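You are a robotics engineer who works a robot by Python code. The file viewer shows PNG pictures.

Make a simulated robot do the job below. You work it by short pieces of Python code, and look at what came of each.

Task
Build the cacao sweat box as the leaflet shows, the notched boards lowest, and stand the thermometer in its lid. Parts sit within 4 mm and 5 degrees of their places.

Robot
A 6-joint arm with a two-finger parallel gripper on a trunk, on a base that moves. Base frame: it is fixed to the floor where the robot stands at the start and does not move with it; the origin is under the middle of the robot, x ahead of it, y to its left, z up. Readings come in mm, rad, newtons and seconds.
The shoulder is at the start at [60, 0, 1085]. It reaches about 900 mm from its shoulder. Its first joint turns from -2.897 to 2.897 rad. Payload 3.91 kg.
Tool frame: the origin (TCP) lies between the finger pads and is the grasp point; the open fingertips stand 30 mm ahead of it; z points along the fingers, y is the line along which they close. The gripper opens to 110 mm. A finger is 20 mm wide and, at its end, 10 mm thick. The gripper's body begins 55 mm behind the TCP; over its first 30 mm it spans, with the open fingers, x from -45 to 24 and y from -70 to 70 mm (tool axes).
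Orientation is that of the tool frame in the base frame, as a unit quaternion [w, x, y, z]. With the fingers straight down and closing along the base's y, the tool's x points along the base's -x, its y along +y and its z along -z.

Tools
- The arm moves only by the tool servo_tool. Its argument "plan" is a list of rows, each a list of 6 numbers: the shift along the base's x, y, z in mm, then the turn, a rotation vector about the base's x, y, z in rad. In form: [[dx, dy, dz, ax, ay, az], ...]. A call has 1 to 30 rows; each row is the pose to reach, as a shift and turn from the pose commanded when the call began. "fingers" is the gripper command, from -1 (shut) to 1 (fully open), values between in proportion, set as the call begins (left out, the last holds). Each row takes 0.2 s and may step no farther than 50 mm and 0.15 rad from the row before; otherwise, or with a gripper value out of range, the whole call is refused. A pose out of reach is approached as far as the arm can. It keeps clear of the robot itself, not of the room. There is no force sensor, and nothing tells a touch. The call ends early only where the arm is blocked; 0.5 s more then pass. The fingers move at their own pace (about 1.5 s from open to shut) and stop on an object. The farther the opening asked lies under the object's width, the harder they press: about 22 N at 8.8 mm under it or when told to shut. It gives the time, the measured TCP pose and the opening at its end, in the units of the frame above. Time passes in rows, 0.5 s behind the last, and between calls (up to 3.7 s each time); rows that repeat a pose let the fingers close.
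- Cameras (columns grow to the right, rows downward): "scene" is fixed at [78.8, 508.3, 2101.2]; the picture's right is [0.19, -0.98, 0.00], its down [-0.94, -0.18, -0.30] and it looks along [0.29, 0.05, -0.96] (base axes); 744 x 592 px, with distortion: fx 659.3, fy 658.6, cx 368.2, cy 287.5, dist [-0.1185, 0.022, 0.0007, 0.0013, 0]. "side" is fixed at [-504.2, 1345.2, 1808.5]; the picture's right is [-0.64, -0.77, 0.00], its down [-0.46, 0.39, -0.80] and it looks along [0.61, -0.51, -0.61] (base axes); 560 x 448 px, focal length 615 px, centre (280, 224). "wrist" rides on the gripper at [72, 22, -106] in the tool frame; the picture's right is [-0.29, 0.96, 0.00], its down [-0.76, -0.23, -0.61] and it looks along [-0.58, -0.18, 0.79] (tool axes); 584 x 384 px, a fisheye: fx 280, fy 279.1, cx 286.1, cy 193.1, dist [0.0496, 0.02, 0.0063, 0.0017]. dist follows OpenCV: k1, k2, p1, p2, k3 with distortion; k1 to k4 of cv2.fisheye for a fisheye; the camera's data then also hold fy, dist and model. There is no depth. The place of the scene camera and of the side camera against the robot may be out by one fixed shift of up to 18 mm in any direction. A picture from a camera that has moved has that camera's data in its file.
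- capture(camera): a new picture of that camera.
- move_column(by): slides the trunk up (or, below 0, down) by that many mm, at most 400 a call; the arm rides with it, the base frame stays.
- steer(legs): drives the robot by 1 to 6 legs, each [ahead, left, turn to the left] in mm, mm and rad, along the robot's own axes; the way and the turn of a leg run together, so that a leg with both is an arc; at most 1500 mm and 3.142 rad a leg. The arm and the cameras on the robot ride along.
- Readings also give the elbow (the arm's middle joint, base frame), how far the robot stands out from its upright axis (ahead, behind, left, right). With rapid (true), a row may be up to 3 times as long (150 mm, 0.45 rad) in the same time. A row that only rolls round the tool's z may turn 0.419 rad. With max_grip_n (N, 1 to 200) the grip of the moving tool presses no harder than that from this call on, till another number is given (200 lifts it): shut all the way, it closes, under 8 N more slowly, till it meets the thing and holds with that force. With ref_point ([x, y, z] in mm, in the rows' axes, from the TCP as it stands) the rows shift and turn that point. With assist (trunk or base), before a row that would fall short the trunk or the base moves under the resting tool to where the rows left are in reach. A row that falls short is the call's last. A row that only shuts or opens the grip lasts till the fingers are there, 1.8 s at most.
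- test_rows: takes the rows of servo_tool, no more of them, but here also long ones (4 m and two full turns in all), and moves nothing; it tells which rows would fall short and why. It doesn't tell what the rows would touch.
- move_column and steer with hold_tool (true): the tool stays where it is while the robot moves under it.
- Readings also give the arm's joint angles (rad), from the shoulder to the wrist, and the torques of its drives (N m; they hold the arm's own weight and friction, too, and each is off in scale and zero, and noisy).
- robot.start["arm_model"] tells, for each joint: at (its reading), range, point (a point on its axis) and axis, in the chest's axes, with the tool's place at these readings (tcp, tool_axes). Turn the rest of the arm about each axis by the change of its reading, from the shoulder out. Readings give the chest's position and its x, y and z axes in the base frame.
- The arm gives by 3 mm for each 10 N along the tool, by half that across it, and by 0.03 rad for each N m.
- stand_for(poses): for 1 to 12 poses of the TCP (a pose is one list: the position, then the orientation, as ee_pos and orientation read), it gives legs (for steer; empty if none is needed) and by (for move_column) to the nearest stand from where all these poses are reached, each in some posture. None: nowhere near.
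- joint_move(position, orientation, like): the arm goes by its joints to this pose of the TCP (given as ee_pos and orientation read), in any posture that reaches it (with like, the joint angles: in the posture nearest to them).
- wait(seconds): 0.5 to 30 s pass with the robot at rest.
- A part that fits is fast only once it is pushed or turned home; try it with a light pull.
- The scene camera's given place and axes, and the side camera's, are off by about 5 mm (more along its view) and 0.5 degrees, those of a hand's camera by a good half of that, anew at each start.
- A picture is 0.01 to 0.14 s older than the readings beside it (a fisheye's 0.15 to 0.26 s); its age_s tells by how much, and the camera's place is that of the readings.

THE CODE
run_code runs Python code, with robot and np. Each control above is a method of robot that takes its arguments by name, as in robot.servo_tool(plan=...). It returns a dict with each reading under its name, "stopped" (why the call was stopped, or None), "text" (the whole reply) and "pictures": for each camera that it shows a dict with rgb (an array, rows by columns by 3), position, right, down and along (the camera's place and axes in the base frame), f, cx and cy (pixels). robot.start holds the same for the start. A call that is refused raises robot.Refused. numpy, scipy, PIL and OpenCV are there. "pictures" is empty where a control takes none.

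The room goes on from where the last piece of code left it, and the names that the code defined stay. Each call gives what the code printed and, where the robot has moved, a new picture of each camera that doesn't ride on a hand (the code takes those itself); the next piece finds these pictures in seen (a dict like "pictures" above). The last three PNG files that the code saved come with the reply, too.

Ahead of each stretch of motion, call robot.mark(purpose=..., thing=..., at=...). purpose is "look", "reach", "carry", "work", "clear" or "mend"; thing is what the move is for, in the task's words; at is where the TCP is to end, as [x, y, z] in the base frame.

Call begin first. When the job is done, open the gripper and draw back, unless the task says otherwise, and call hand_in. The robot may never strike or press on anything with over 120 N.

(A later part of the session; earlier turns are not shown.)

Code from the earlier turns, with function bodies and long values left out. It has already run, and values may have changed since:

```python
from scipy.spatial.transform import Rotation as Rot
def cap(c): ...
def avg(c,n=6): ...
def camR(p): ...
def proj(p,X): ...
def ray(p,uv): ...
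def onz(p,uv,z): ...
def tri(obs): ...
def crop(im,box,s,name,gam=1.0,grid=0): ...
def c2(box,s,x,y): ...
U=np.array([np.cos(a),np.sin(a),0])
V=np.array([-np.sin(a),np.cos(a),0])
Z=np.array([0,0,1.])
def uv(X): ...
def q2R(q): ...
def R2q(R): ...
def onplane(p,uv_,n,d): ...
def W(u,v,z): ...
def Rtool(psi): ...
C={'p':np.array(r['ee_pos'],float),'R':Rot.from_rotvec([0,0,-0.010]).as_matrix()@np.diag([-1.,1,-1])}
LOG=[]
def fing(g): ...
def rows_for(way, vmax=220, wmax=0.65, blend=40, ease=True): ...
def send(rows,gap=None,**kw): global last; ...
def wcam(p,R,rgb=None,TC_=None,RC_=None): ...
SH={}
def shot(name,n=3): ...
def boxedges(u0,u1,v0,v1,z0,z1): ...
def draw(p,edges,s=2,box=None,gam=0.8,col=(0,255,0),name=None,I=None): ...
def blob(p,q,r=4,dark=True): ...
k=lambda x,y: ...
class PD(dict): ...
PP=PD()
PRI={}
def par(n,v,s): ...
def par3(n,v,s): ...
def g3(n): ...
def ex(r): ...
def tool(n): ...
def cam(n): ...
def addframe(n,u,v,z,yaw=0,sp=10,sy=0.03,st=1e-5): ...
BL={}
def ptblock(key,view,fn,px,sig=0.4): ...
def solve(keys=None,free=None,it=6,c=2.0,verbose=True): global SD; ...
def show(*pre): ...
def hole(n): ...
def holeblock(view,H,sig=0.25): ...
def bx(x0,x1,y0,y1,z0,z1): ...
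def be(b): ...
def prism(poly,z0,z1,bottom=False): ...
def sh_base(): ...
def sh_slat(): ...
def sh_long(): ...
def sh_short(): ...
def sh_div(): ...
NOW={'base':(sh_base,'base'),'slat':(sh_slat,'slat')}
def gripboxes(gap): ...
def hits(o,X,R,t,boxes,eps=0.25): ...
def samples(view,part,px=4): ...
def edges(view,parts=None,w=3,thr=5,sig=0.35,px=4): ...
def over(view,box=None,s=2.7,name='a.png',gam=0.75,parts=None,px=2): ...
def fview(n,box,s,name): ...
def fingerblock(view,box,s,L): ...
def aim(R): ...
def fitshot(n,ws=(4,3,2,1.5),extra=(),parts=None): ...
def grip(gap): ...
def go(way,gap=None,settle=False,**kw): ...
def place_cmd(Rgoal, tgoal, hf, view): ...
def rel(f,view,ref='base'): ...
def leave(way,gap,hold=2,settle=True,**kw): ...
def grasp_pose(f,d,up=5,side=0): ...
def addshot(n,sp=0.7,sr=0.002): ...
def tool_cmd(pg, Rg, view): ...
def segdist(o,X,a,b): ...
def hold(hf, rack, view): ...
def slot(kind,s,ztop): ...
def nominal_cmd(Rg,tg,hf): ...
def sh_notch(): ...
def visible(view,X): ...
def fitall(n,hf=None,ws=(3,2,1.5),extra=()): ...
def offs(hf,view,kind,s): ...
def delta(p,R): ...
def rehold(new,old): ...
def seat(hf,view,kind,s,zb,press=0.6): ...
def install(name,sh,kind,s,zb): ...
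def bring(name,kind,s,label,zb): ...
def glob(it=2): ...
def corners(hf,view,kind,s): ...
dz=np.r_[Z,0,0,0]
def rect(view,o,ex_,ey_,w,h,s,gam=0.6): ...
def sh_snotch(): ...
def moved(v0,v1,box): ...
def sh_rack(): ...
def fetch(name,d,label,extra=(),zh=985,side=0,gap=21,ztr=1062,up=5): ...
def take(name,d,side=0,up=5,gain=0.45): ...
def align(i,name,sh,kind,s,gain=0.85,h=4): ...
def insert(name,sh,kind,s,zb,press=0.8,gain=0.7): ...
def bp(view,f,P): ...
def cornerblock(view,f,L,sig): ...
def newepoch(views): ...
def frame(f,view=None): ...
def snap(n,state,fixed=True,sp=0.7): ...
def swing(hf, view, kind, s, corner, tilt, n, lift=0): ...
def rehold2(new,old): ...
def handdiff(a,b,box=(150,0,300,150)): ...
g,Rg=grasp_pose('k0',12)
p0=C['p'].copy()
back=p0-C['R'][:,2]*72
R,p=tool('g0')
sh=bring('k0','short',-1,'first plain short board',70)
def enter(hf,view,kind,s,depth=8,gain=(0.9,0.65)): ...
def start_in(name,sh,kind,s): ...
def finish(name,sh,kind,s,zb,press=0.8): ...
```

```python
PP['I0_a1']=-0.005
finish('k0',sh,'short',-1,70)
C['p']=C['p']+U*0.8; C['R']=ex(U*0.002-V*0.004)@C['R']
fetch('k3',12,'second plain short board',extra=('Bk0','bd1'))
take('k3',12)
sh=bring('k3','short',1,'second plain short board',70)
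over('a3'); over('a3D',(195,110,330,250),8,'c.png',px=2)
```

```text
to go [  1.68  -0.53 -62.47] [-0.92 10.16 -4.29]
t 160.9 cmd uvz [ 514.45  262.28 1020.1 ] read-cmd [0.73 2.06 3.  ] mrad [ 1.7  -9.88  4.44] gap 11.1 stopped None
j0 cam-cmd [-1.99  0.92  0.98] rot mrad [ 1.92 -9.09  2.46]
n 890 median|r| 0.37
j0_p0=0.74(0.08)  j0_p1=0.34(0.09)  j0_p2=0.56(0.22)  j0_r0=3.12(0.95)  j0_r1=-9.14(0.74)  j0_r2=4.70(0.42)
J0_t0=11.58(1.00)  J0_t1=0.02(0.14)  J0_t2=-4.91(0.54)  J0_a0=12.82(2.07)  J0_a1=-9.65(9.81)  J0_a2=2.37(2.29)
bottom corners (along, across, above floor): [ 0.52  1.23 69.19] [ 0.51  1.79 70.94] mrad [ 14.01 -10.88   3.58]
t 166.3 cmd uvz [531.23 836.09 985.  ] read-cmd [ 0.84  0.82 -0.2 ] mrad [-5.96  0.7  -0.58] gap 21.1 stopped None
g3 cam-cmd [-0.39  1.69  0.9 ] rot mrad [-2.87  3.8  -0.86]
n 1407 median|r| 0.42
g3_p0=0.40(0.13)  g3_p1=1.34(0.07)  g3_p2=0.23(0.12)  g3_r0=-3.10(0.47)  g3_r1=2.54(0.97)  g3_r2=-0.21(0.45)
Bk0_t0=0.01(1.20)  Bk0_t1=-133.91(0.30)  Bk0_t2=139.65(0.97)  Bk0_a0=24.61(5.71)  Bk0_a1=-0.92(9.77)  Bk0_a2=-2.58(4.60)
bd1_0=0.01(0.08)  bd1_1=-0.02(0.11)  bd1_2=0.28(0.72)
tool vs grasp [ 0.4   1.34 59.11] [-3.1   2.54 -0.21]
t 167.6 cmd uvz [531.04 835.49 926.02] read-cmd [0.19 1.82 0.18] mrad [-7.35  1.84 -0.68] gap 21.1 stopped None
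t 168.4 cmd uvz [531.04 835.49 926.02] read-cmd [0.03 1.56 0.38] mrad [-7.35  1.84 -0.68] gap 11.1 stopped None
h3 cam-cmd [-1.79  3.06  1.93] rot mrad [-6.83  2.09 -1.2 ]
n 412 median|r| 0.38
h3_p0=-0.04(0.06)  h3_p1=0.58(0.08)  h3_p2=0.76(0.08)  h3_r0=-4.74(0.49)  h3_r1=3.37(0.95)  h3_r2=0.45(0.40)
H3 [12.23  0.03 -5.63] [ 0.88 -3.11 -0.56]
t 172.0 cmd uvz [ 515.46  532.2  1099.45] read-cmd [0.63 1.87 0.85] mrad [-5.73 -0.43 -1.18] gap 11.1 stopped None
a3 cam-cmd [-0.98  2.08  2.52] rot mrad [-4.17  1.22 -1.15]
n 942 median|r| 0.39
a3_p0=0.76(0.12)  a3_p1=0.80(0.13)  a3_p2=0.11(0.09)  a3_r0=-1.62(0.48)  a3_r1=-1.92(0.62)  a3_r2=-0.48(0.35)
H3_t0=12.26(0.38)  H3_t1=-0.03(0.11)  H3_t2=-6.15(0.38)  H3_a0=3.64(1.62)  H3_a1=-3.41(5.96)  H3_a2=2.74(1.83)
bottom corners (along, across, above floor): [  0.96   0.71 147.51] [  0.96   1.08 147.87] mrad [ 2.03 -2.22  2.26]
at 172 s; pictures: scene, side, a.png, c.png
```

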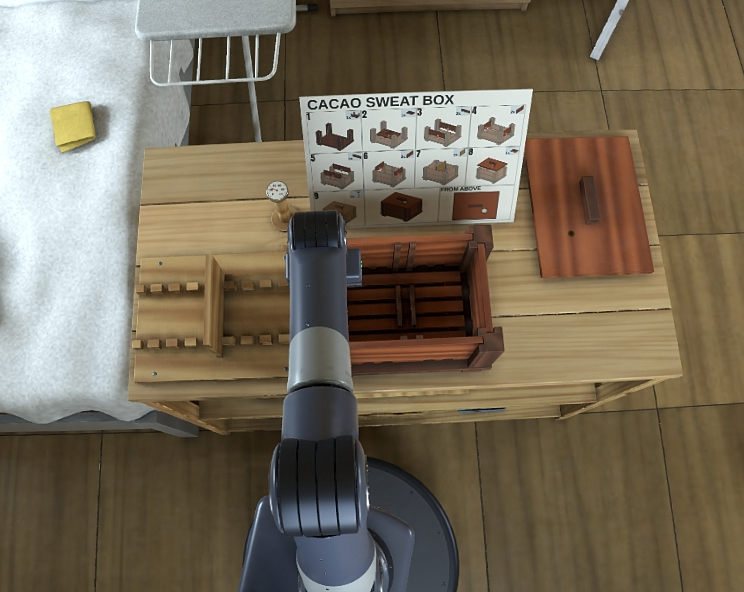

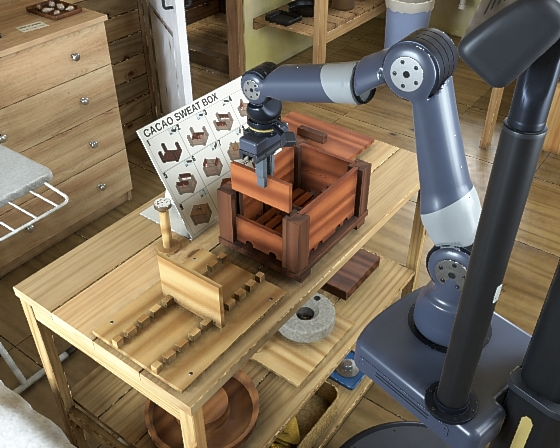

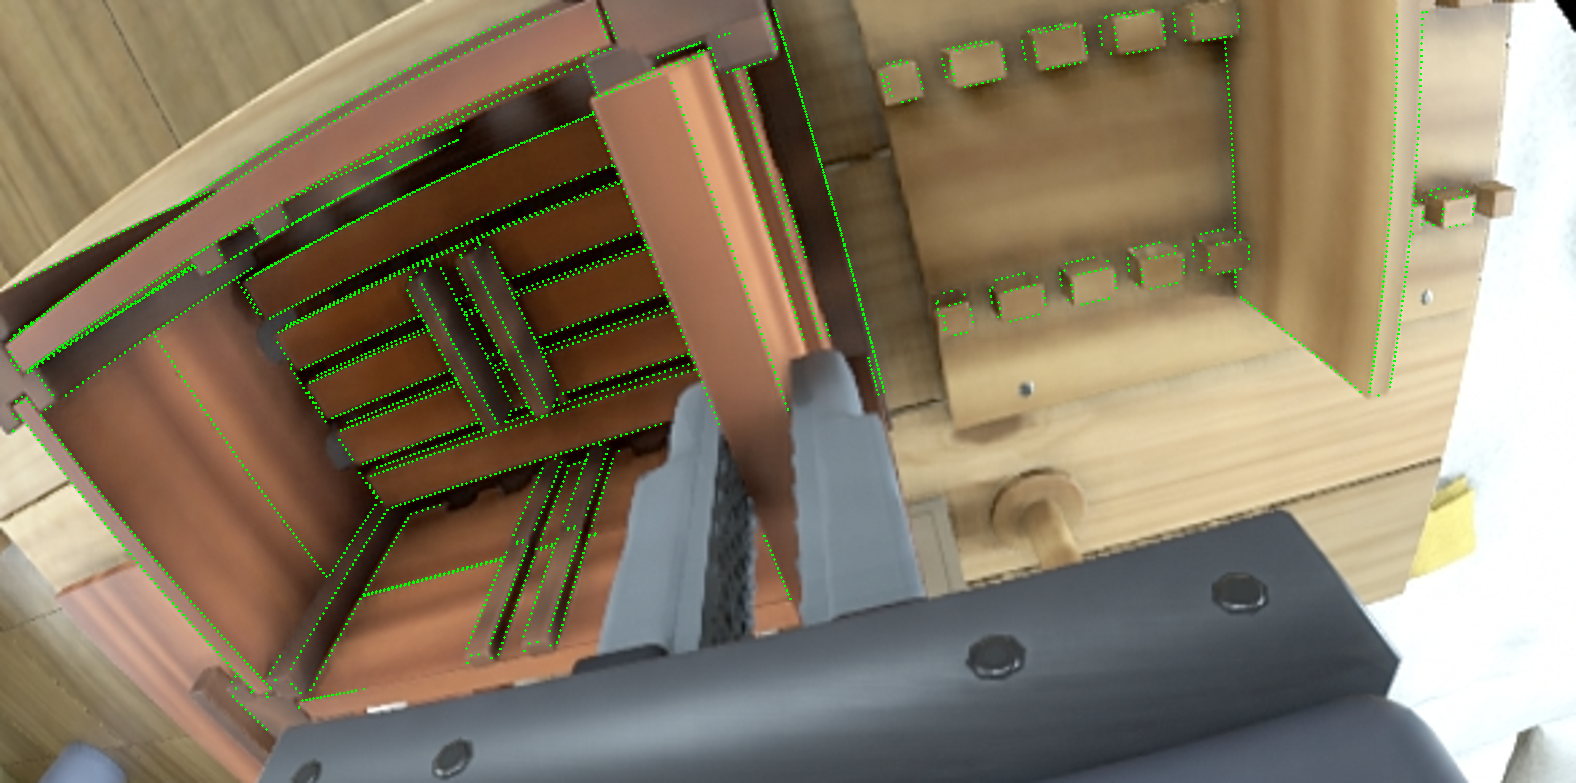

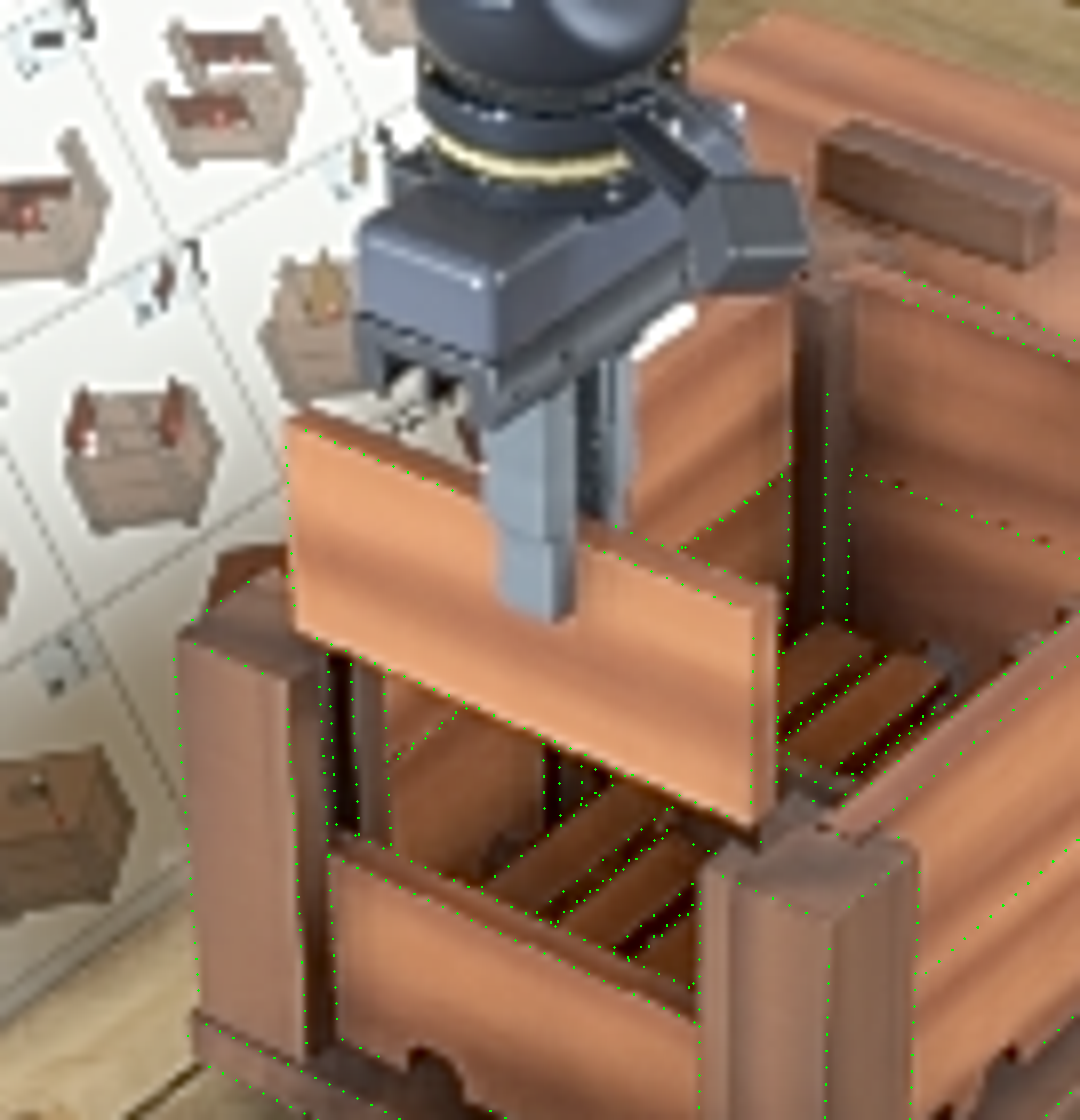

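```python
enter.__defaults__=(8,(0.9,1.0))
ok=start_in('k3',sh,'short',1); print(ok)
```

```text
correction [-0.8 -0.8 -4.1] [-0.81  0.89 -2.26]
t 173.6 cmd uvz [ 514.66  531.39 1083.85] read-cmd [-0.17  1.09  1.75] mrad [-4.93 -1.31  1.08] gap 11.1 stopped None
i3 cam-cmd [-2.97  0.99  2.38] rot mrad [-5.24  0.66  0.05]
n 955 median|r| 0.41
i3_p0=-0.25(0.11)  i3_p1=0.38(0.12)  i3_p2=1.03(0.09)  i3_r0=-1.05(0.45)  i3_r1=-2.52(0.61)  i3_r2=1.92(0.32)
I3_t0=12.34(0.54)  I3_t1=-0.09(0.12)  I3_t2=-6.46(0.46)  I3_a0=4.85(1.66)  I3_a1=-8.15(8.10)  I3_a2=4.16(1.95)
bottom corners (along, across, above floor): [ -0.47  -0.63 132.16] [ -0.47  -0.02 133.24] mrad [ 2.99 -6.68  3.82]
dp [-1.01 -0.42  0.93] turned -0.004747397250165468
True
at 174 s; pictures: scene, side, a.png
```

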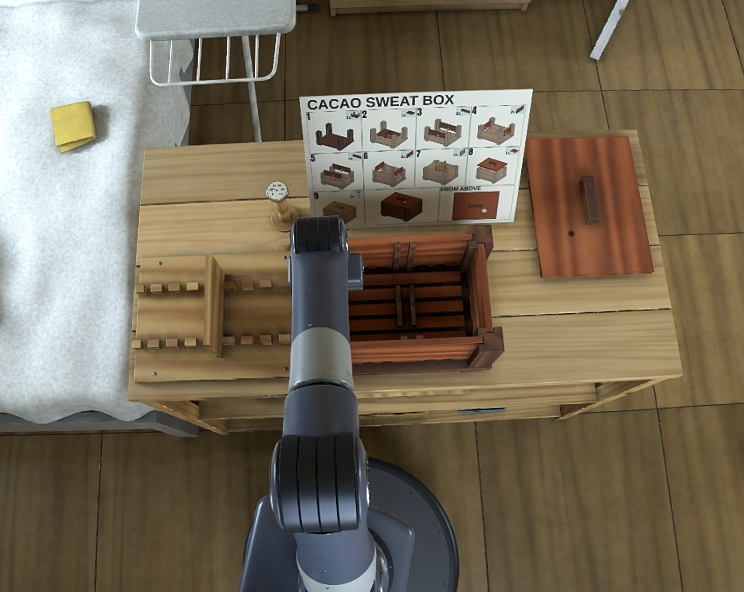

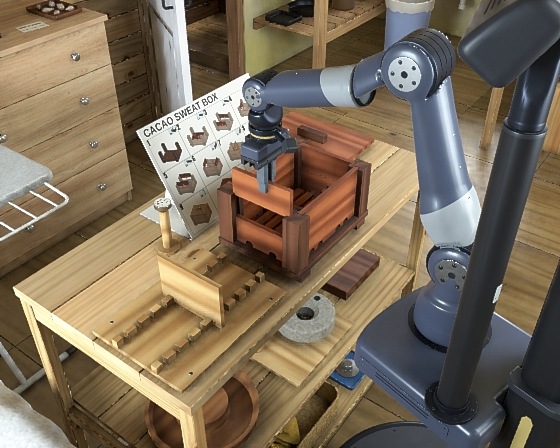

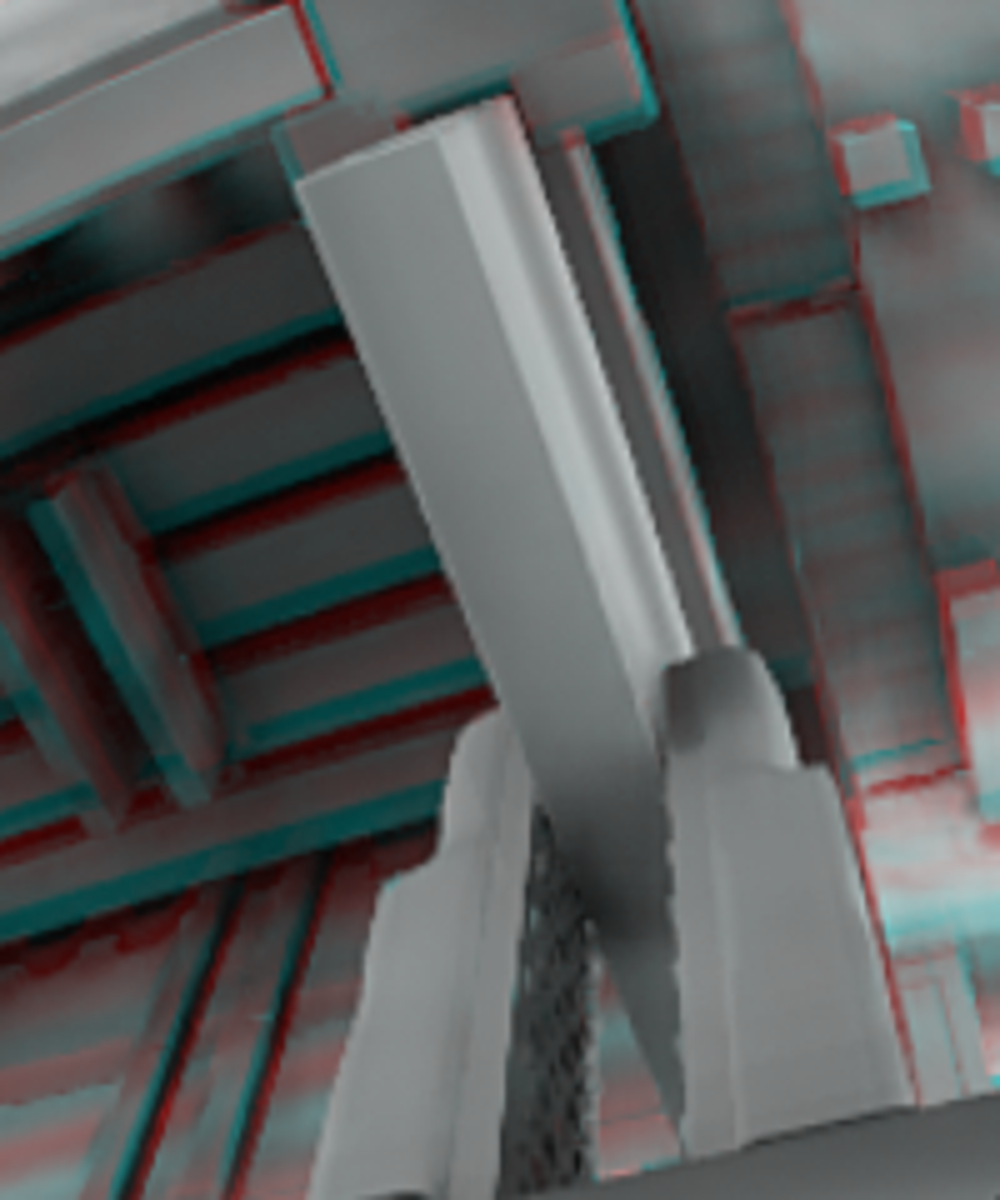

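```python
finish('k3',sh,'short',1,70)
fetch('k5',17,'divider',extra=('Bk3','bd1'),zh=1025)
for v_ in('a3','i3','j3','a0','i0','j0'): edges(v_,w=1.5,px=3)
glob(2); show('Bk8','Bk7','Bk4','Bk1','slatB','V','L','k5','bd1')
```

```text
to go [  0.97   0.59 -63.42] [-2.98  6.69 -3.82]
t 175.1 cmd uvz [ 515.24  531.75 1020.44] read-cmd [-0.15  0.7   1.76] mrad [ 1.07 -3.81  3.37] gap 11.1 stopped None
j3 cam-cmd [-2.06 -0.08  3.95] rot mrad [-0.2  -1.86  3.7 ]
n 960 median|r| 0.49
j3_p0=-0.01(0.06)  j3_p1=-0.00(0.07)  j3_p2=1.70(0.08)  j3_r0=-0.22(0.33)  j3_r1=-5.79(0.55)  j3_r2=4.27(0.28)
J3_t0=12.34(1.00)  J3_t1=-0.14(0.15)  J3_t2=-6.02(0.82)  J3_a0=5.23(3.99)  J3_a1=-21.83(14.96)  J3_a2=4.11(2.45)
bottom corners (along, across, above floor): [ 1.27 -0.75 68.82] [ 1.24 -0.14 71.97] mrad [  2.42 -19.61   3.85]
t 178.2 cmd uvz [ 526.    761.94 1025.  ] read-cmd [-0.04  1.22  2.3 ] mrad [-0.    0.   -0.44] gap 21.0 stopped None
g5 cam-cmd [0.39 0.86 3.3 ] rot mrad [-4.43  0.82 -1.29]
n 1465 median|r| 0.43
g5_p0=1.13(0.22)  g5_p1=0.43(0.07)  g5_p2=0.63(0.17)  g5_r0=-3.14(0.52)  g5_r1=0.00(1.26)  g5_r2=-0.76(0.47)
Bk3_t0=0.00(1.20)  Bk3_t1=134.93(0.25)  Bk3_t2=140.76(0.21)  Bk3_a0=2.91(9.10)  Bk3_a1=2.50(4.37)  Bk3_a2=-0.22(4.76)
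bd1_0=0.04(0.08)  bd1_1=-0.00(0.10)  bd1_2=0.38(0.63)
tool vs grasp [ 1.13  0.43 51.43] [-3.14  0.   -0.76]
n 114799 median|r| 0.39
42s
Bk8_t0=94.44(0.06)  Bk8_t1=0.41(0.05)  Bk8_t2=69.81(0.09)  Bk8_a0=1.02(1.01)  Bk8_a1=0.66(1.03)  Bk8_a2=-1.04(0.68)
Bk7_t0=94.88(0.08)  Bk7_t1=0.49(0.06)  Bk7_t2=140.36(0.11)  Bk7_a0=-0.57(1.06)  Bk7_a1=-2.46(1.72)  Bk7_a2=-3.73(1.02)
Bk4_t0=-94.67(0.05)  Bk4_t1=0.17(0.10)  Bk4_t2=70.40(0.10)  Bk4_a0=-1.08(1.17)  Bk4_a1=-3.36(1.15)  Bk4_a2=-1.70(0.47)
Bk1_t0=-94.56(0.07)  Bk1_t1=0.36(0.17)  Bk1_t2=139.80(0.21)  Bk1_a0=-2.58(2.60)  Bk1_a1=-10.21(3.62)  Bk1_a2=0.52(0.56)
slatB_t0=0.78(0.02)  slatB_t1=-0.83(0.03)  slatB_t2=18.17(0.06)  slatB_a2=-0.05(0.16)
Vl=86.46(0.06)  Vt=10.82(0.03)  Vh=117.61(0.10)
LL=120.38(0.07)  Lt=11.90(0.01)  Lh=69.50(0.06)  Ls=80.45(0.05)  Lcg=7.73(0.03)  Lcw=11.49(0.05)  Lcd=6.41(0.03)  Lct=0.19(0.08)
k5_t0=543.08(0.17)  k5_t1=761.85(0.15)  k5_t2=969.34(0.21)  k5_a0=2.63(0.38)  k5_a1=-0.99(0.46)  k5_a2=-3.98(0.51)
bd1_0=0.05(0.03)  bd1_1=-0.06(0.04)  bd1_2=-0.01(0.19)
at 178 s; pictures: scene, side, a.png
```

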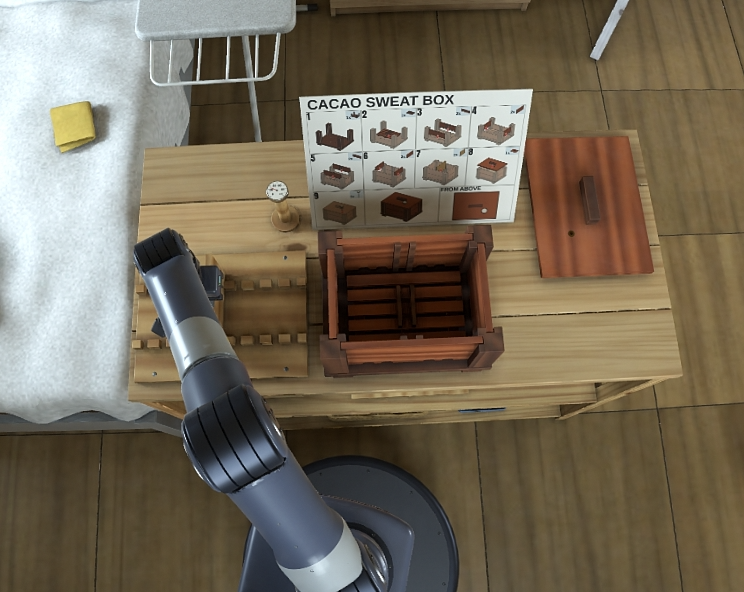

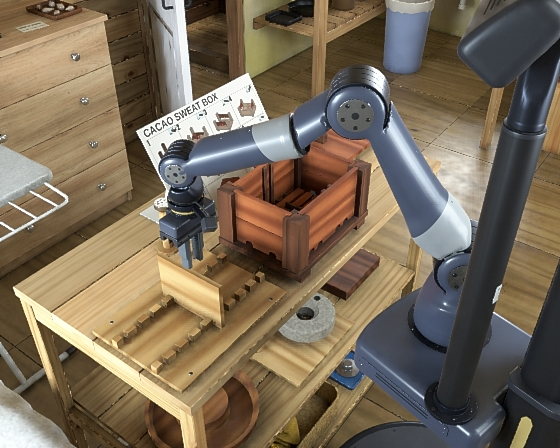

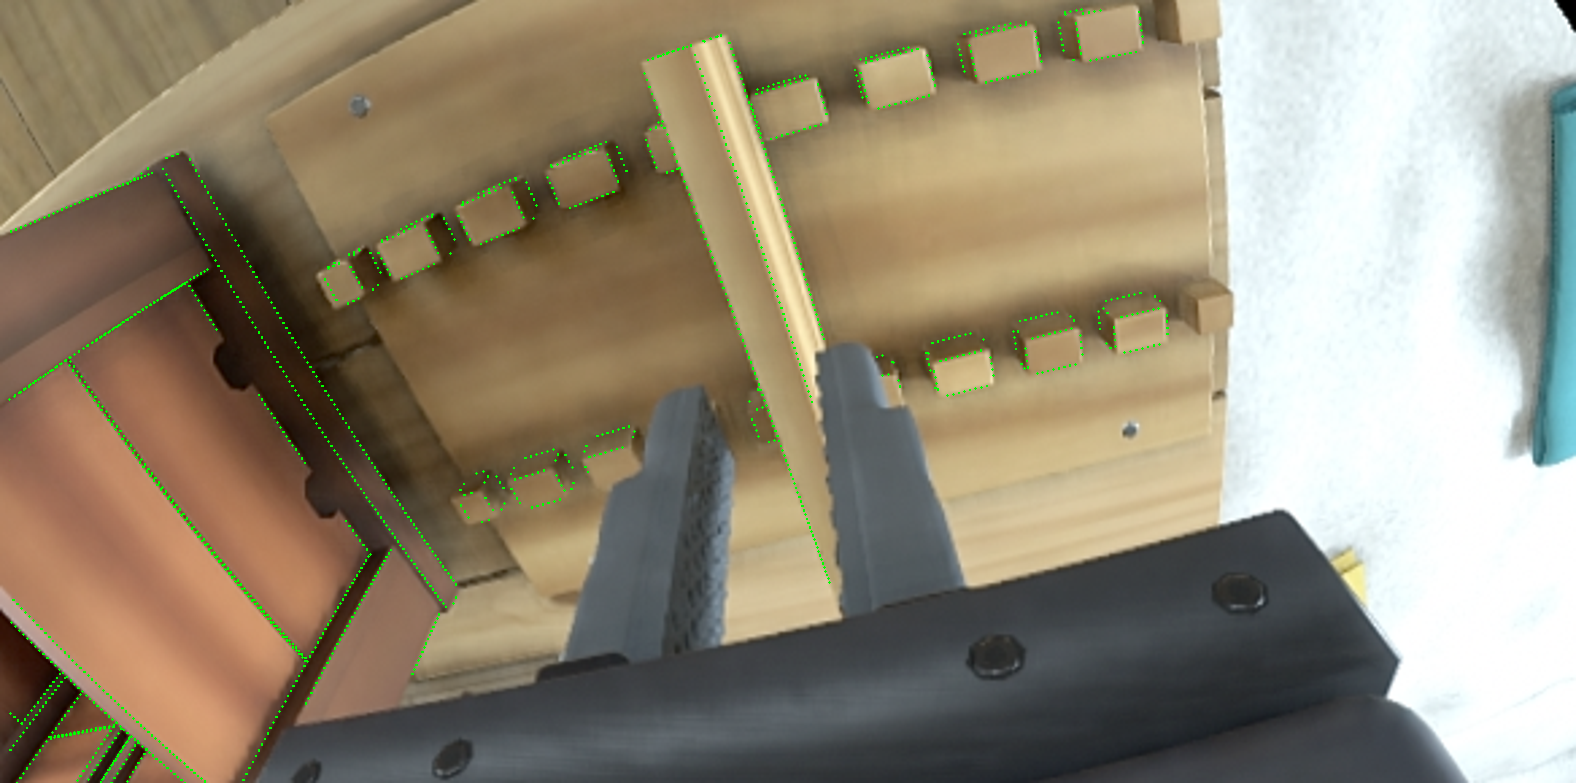

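```python
take('k5',17)
del NOW['k5']
def dslot(zb): Rb,tb=frame('base'); return Rb,tb+Rb@np.array([0.05,0.3,zb+PP['Vh']])
def dcorn(hf,view):
    R0,t0=dslot(-PP['Vh']); R1,t1=frame(hf,view)
    c=np.array([R0.T@(t1+R1@np.array([x,0,-PP['Vh']])-t0)-[x,0,0] for x in(-PP['Vl'],PP['Vl'])]); print('divider corners',*c,Rot.from_matrix(R0.T@R1).as_rotvec()*1000); return c
p,R=nominal_cmd(*dslot(148),'H5'); p0=C['p'].copy(); print(uv(p))
robot.mark(purpose='carry',thing='divider',at=(p-Z*130).tolist())
go([(np.r_[p0[:2],p[2]+16],C['R'],70),(p+Z*12,R,25),(p,R)],settle=True)
snap('a5',dict(NOW,k5=(sh_div,'H5'))); fitall('a5','H5'); dcorn('H5','a5')
over('a5'); over('a5D',(220,90,370,250),7,'c.png',px=2)
```

```text
t 179.7 cmd uvz [525.58 761.72 973.96] read-cmd [-0.8   1.2   0.64] mrad [-1.38  0.13 -0.19] gap 21.0 stopped None
t 180.2 cmd uvz [525.58 761.72 973.96] read-cmd [0.39 0.61 1.54] mrad [-3.36  0.36 -0.19] gap 10.4 stopped None
h5 cam-cmd [-1.07  1.04  2.02] rot mrad [-3.91  1.26 -0.93]
n 419 median|r| 0.36
h5_p0=0.58(0.13)  h5_p1=0.42(0.12)  h5_p2=0.57(0.14)  h5_r0=-4.29(0.70)  h5_r1=1.11(1.04)  h5_r2=-0.04(0.50)
H5 [16.93 -0.22 -5.18] [ 5.54 -1.95 -0.14]
[ 510.42  397.48 1147.4 ]
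t 183.9 cmd uvz [ 510.42  397.48 1147.4 ] read-cmd [-0.68  1.77  0.3 ] mrad [-1.76  0.26 -0.61] gap 10.3 stopped None
a5 cam-cmd [-2.15  1.63  2.36] rot mrad [-3.21  2.26 -0.66]
n 751 median|r| 0.42
a5_p0=0.11(0.19)  a5_p1=1.30(0.19)  a5_p2=0.96(0.11)  a5_r0=-3.90(0.75)  a5_r1=1.96(0.85)  a5_r2=-0.87(0.48)
H5_t0=16.56(0.39)  H5_t1=-0.09(0.12)  H5_t2=-5.96(0.35)  H5_a0=4.73(1.31)  H5_a1=0.18(5.14)  H5_a2=1.76(1.83)
divider corners [ -0.75   1.2  148.5 ] [ -0.75   1.35 147.79] [0.83 4.08 0.87]
at 184 s; pictures: scene, side, a.png, c.png
```

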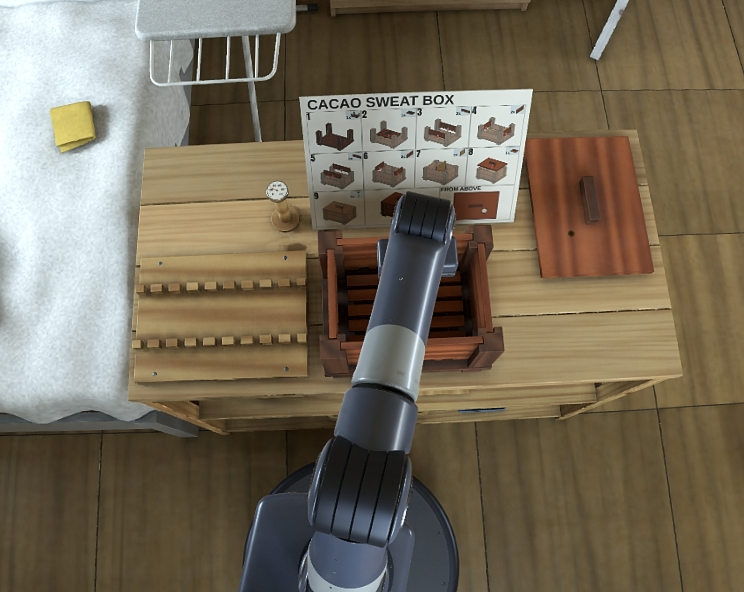

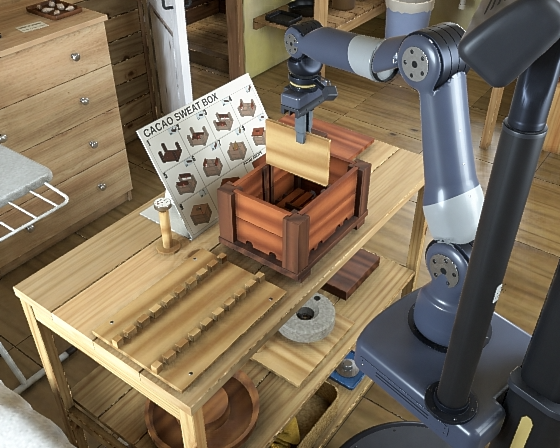

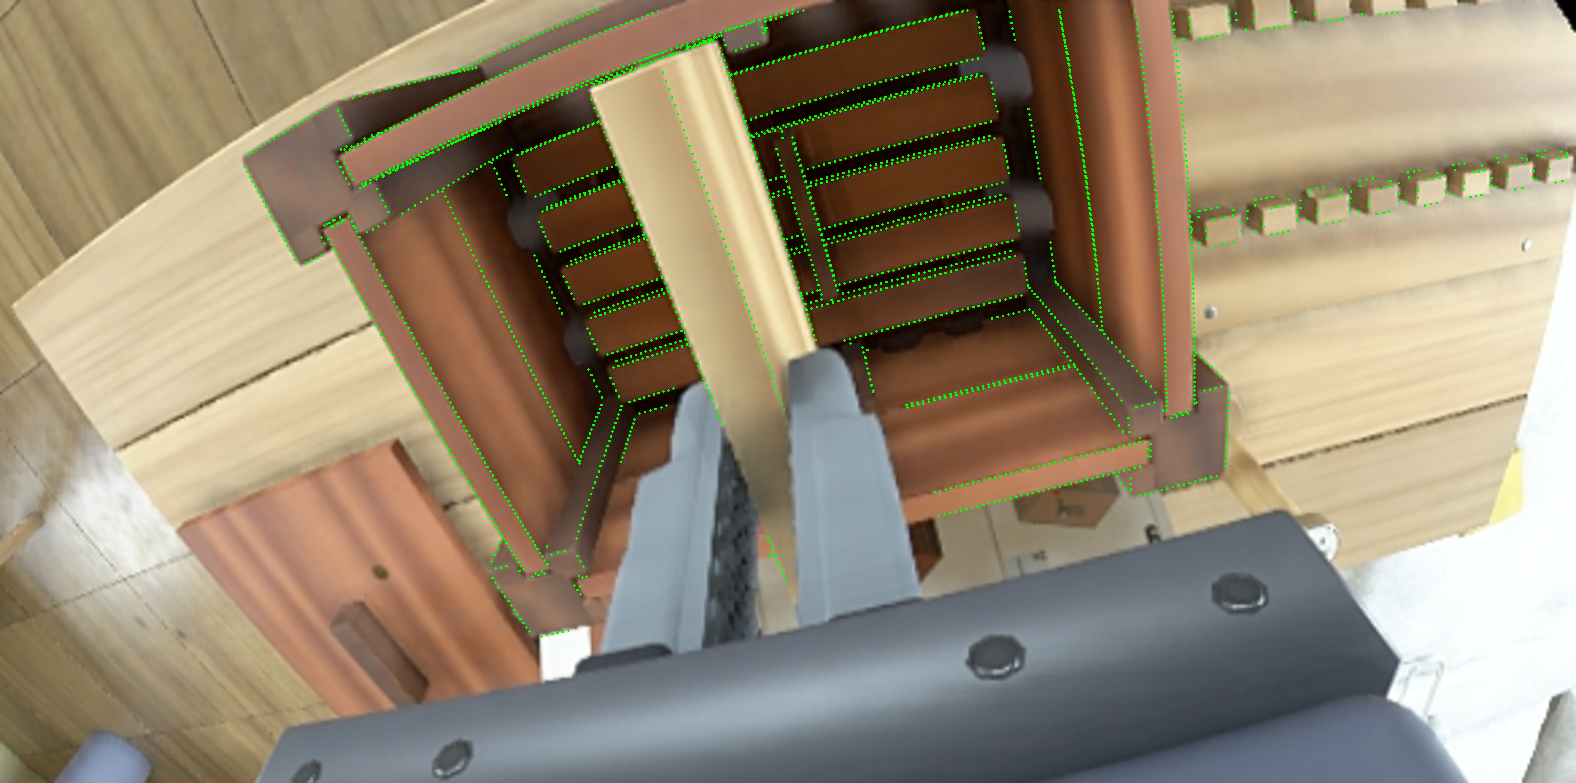

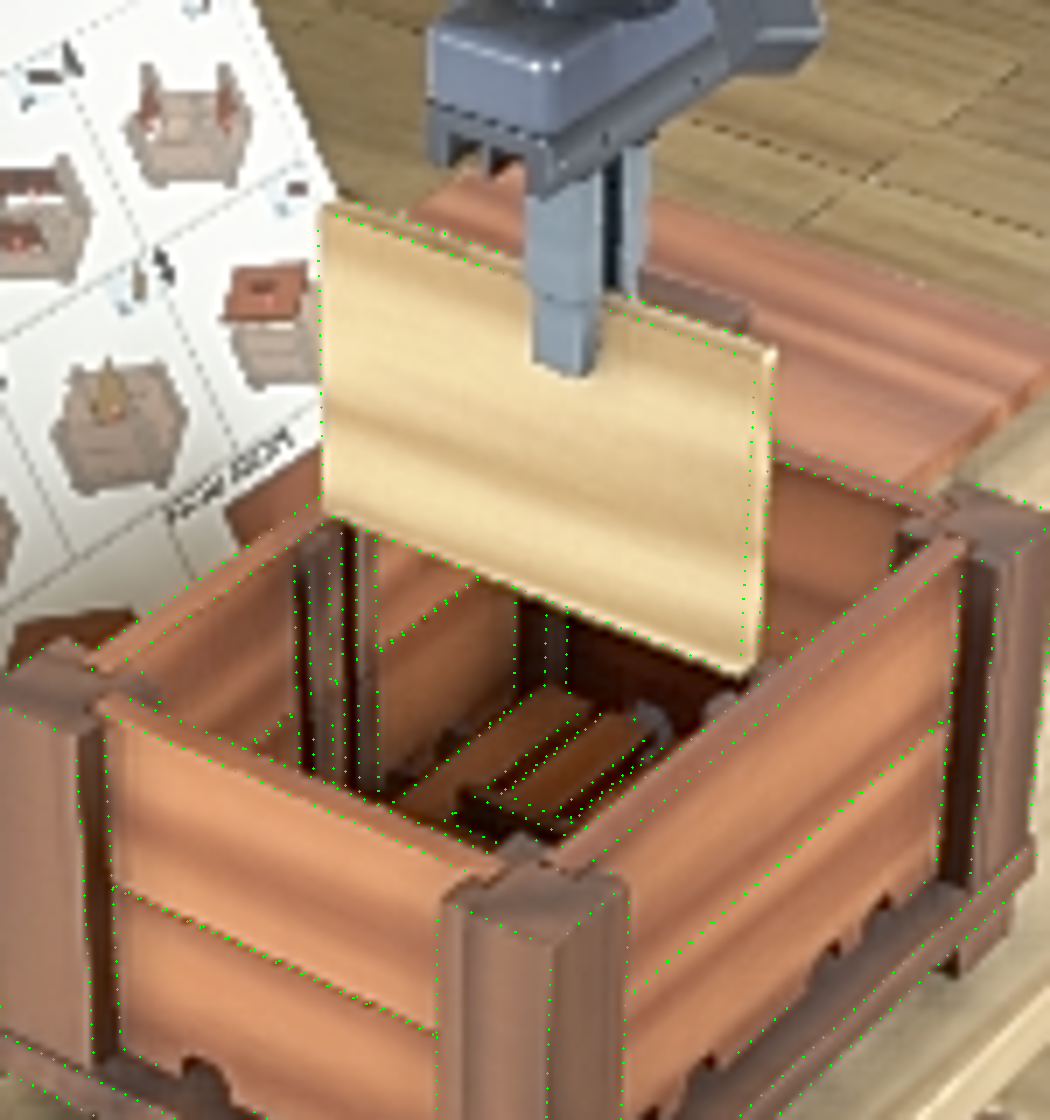

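```python
d=np.r_[0.6*U-1.2*V-4*Z,0,0,0]
send([d,d-dz]+[d-dz*x for x in np.linspace(1,13,5)[1:]]+[d-dz*13]*2)
rehold('I5','H5'); snap('i5',dict(NOW,k5=(sh_div,'I5')),sp=1.2); fitall('i5','I5'); c=dcorn('I5','i5')
crop(handdiff('a5','i5'),(160,0,360,240),5,'a.png',0.8)
```

```text
t 185.5 cmd uvz [ 511.02  396.28 1130.4 ] read-cmd [0.24 0.25 1.2 ] mrad [-1.76  0.26 -0.61] gap 10.3 stopped None
i5 cam-cmd [-1.24  0.52  2.16] rot mrad [-5.19  0.74 -1.  ]
n 760 median|r| 0.41
i5_p0=0.47(0.17)  i5_p1=0.77(0.18)  i5_p2=1.67(0.10)  i5_r0=-4.49(0.79)  i5_r1=1.27(0.84)  i5_r2=-1.06(0.47)
I5_t0=15.93(0.56)  I5_t1=-0.14(0.13)  I5_t2=-5.95(0.39)  I5_a0=5.92(1.35)  I5_a1=-4.79(6.43)  I5_a2=2.25(1.91)
divider corners [  0.24  -0.55 131.75] [  0.24  -0.34 132.02] [ 1.44 -1.58  1.19]
at 186 s; pictures: scene, side, a.png
```

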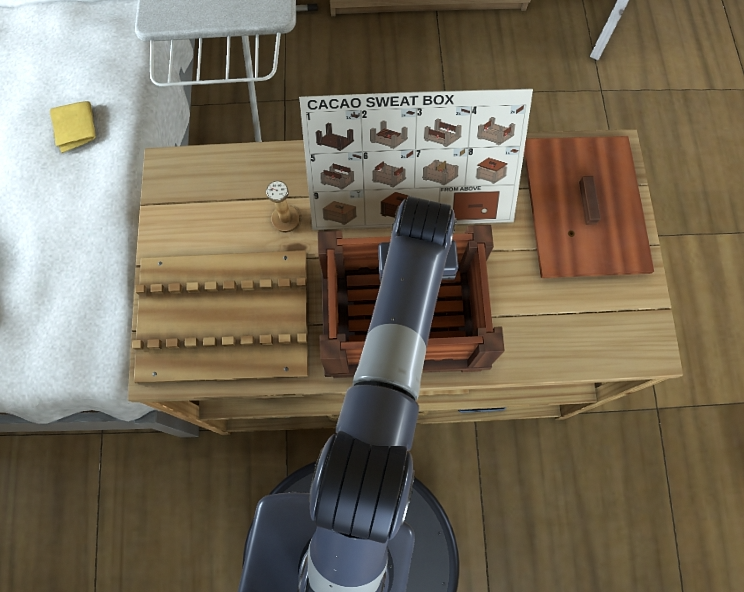

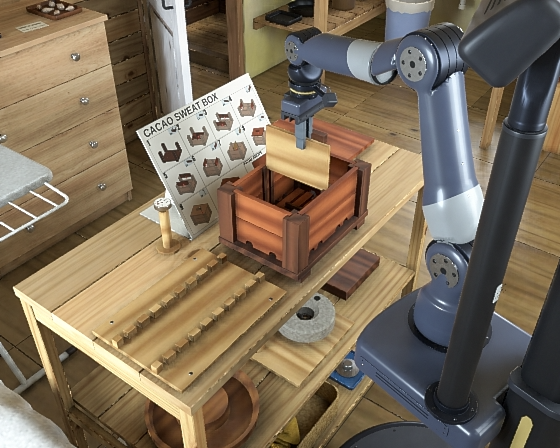

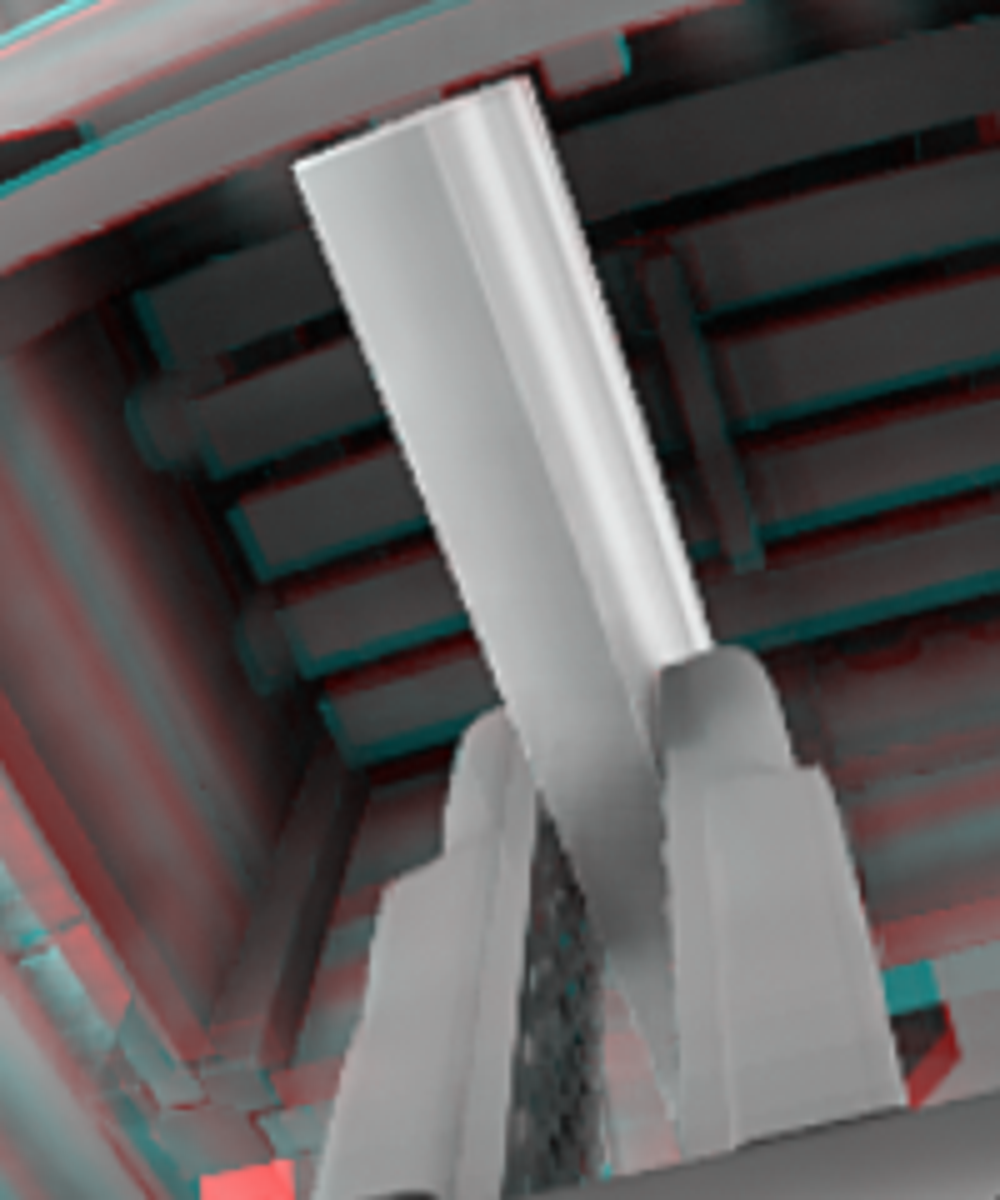

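```python
go([(C['p']+0.2*V-Z*(c[:,2].mean()-18.2+0.3),C['R'])],vmax=95,settle=True)
rehold('J5','I5'); snap('j5',dict(NOW,k5=(sh_div,'J5')),sp=1.2); fitall('j5','J5'); c=dcorn('J5','j5'); over('j5')
print([l['r']['joint torques'] for l in LOG[-2:]])
crop(cam('a5'),(50,150,220,280),8,'b.png',0.8,10); crop(cam('a9'),(490,140,584,230),12,'c.png',0.9,10)
```

```text
t 188.1 cmd uvz [ 511.02  396.48 1016.42] read-cmd [-0.1  -0.07  2.18] mrad [ 0.23  0.03 -0.61] gap 10.3 stopped None
j5 cam-cmd [-0.08  0.46  3.44] rot mrad [-1.37  0.18 -0.76]
n 967 median|r| 0.49
j5_p0=0.31(0.04)  j5_p1=0.27(0.11)  j5_p2=2.11(0.05)  j5_r0=-1.75(0.67)  j5_r1=0.49(0.44)  j5_r2=-0.78(0.37)
J5_t0=15.93(1.00)  J5_t1=0.19(0.14)  J5_t2=-4.11(0.60)  J5_a0=1.32(1.55)  J5_a1=-6.52(10.17)  J5_a2=-0.79(2.14)
divider corners [ 0.39 -0.48 19.84] [ 0.39 -0.75 20.55] [-0.44 -4.09 -1.57]
[[1.44, -17.56, 0.88, -8.85, 0.19, 0.14, -0.08], [1.61, -16.58, 0.49, -6.41, 0.15, 0.03, -0.04]]
at 188 s; pictures: scene, side, a.png, b.png, c.png
```

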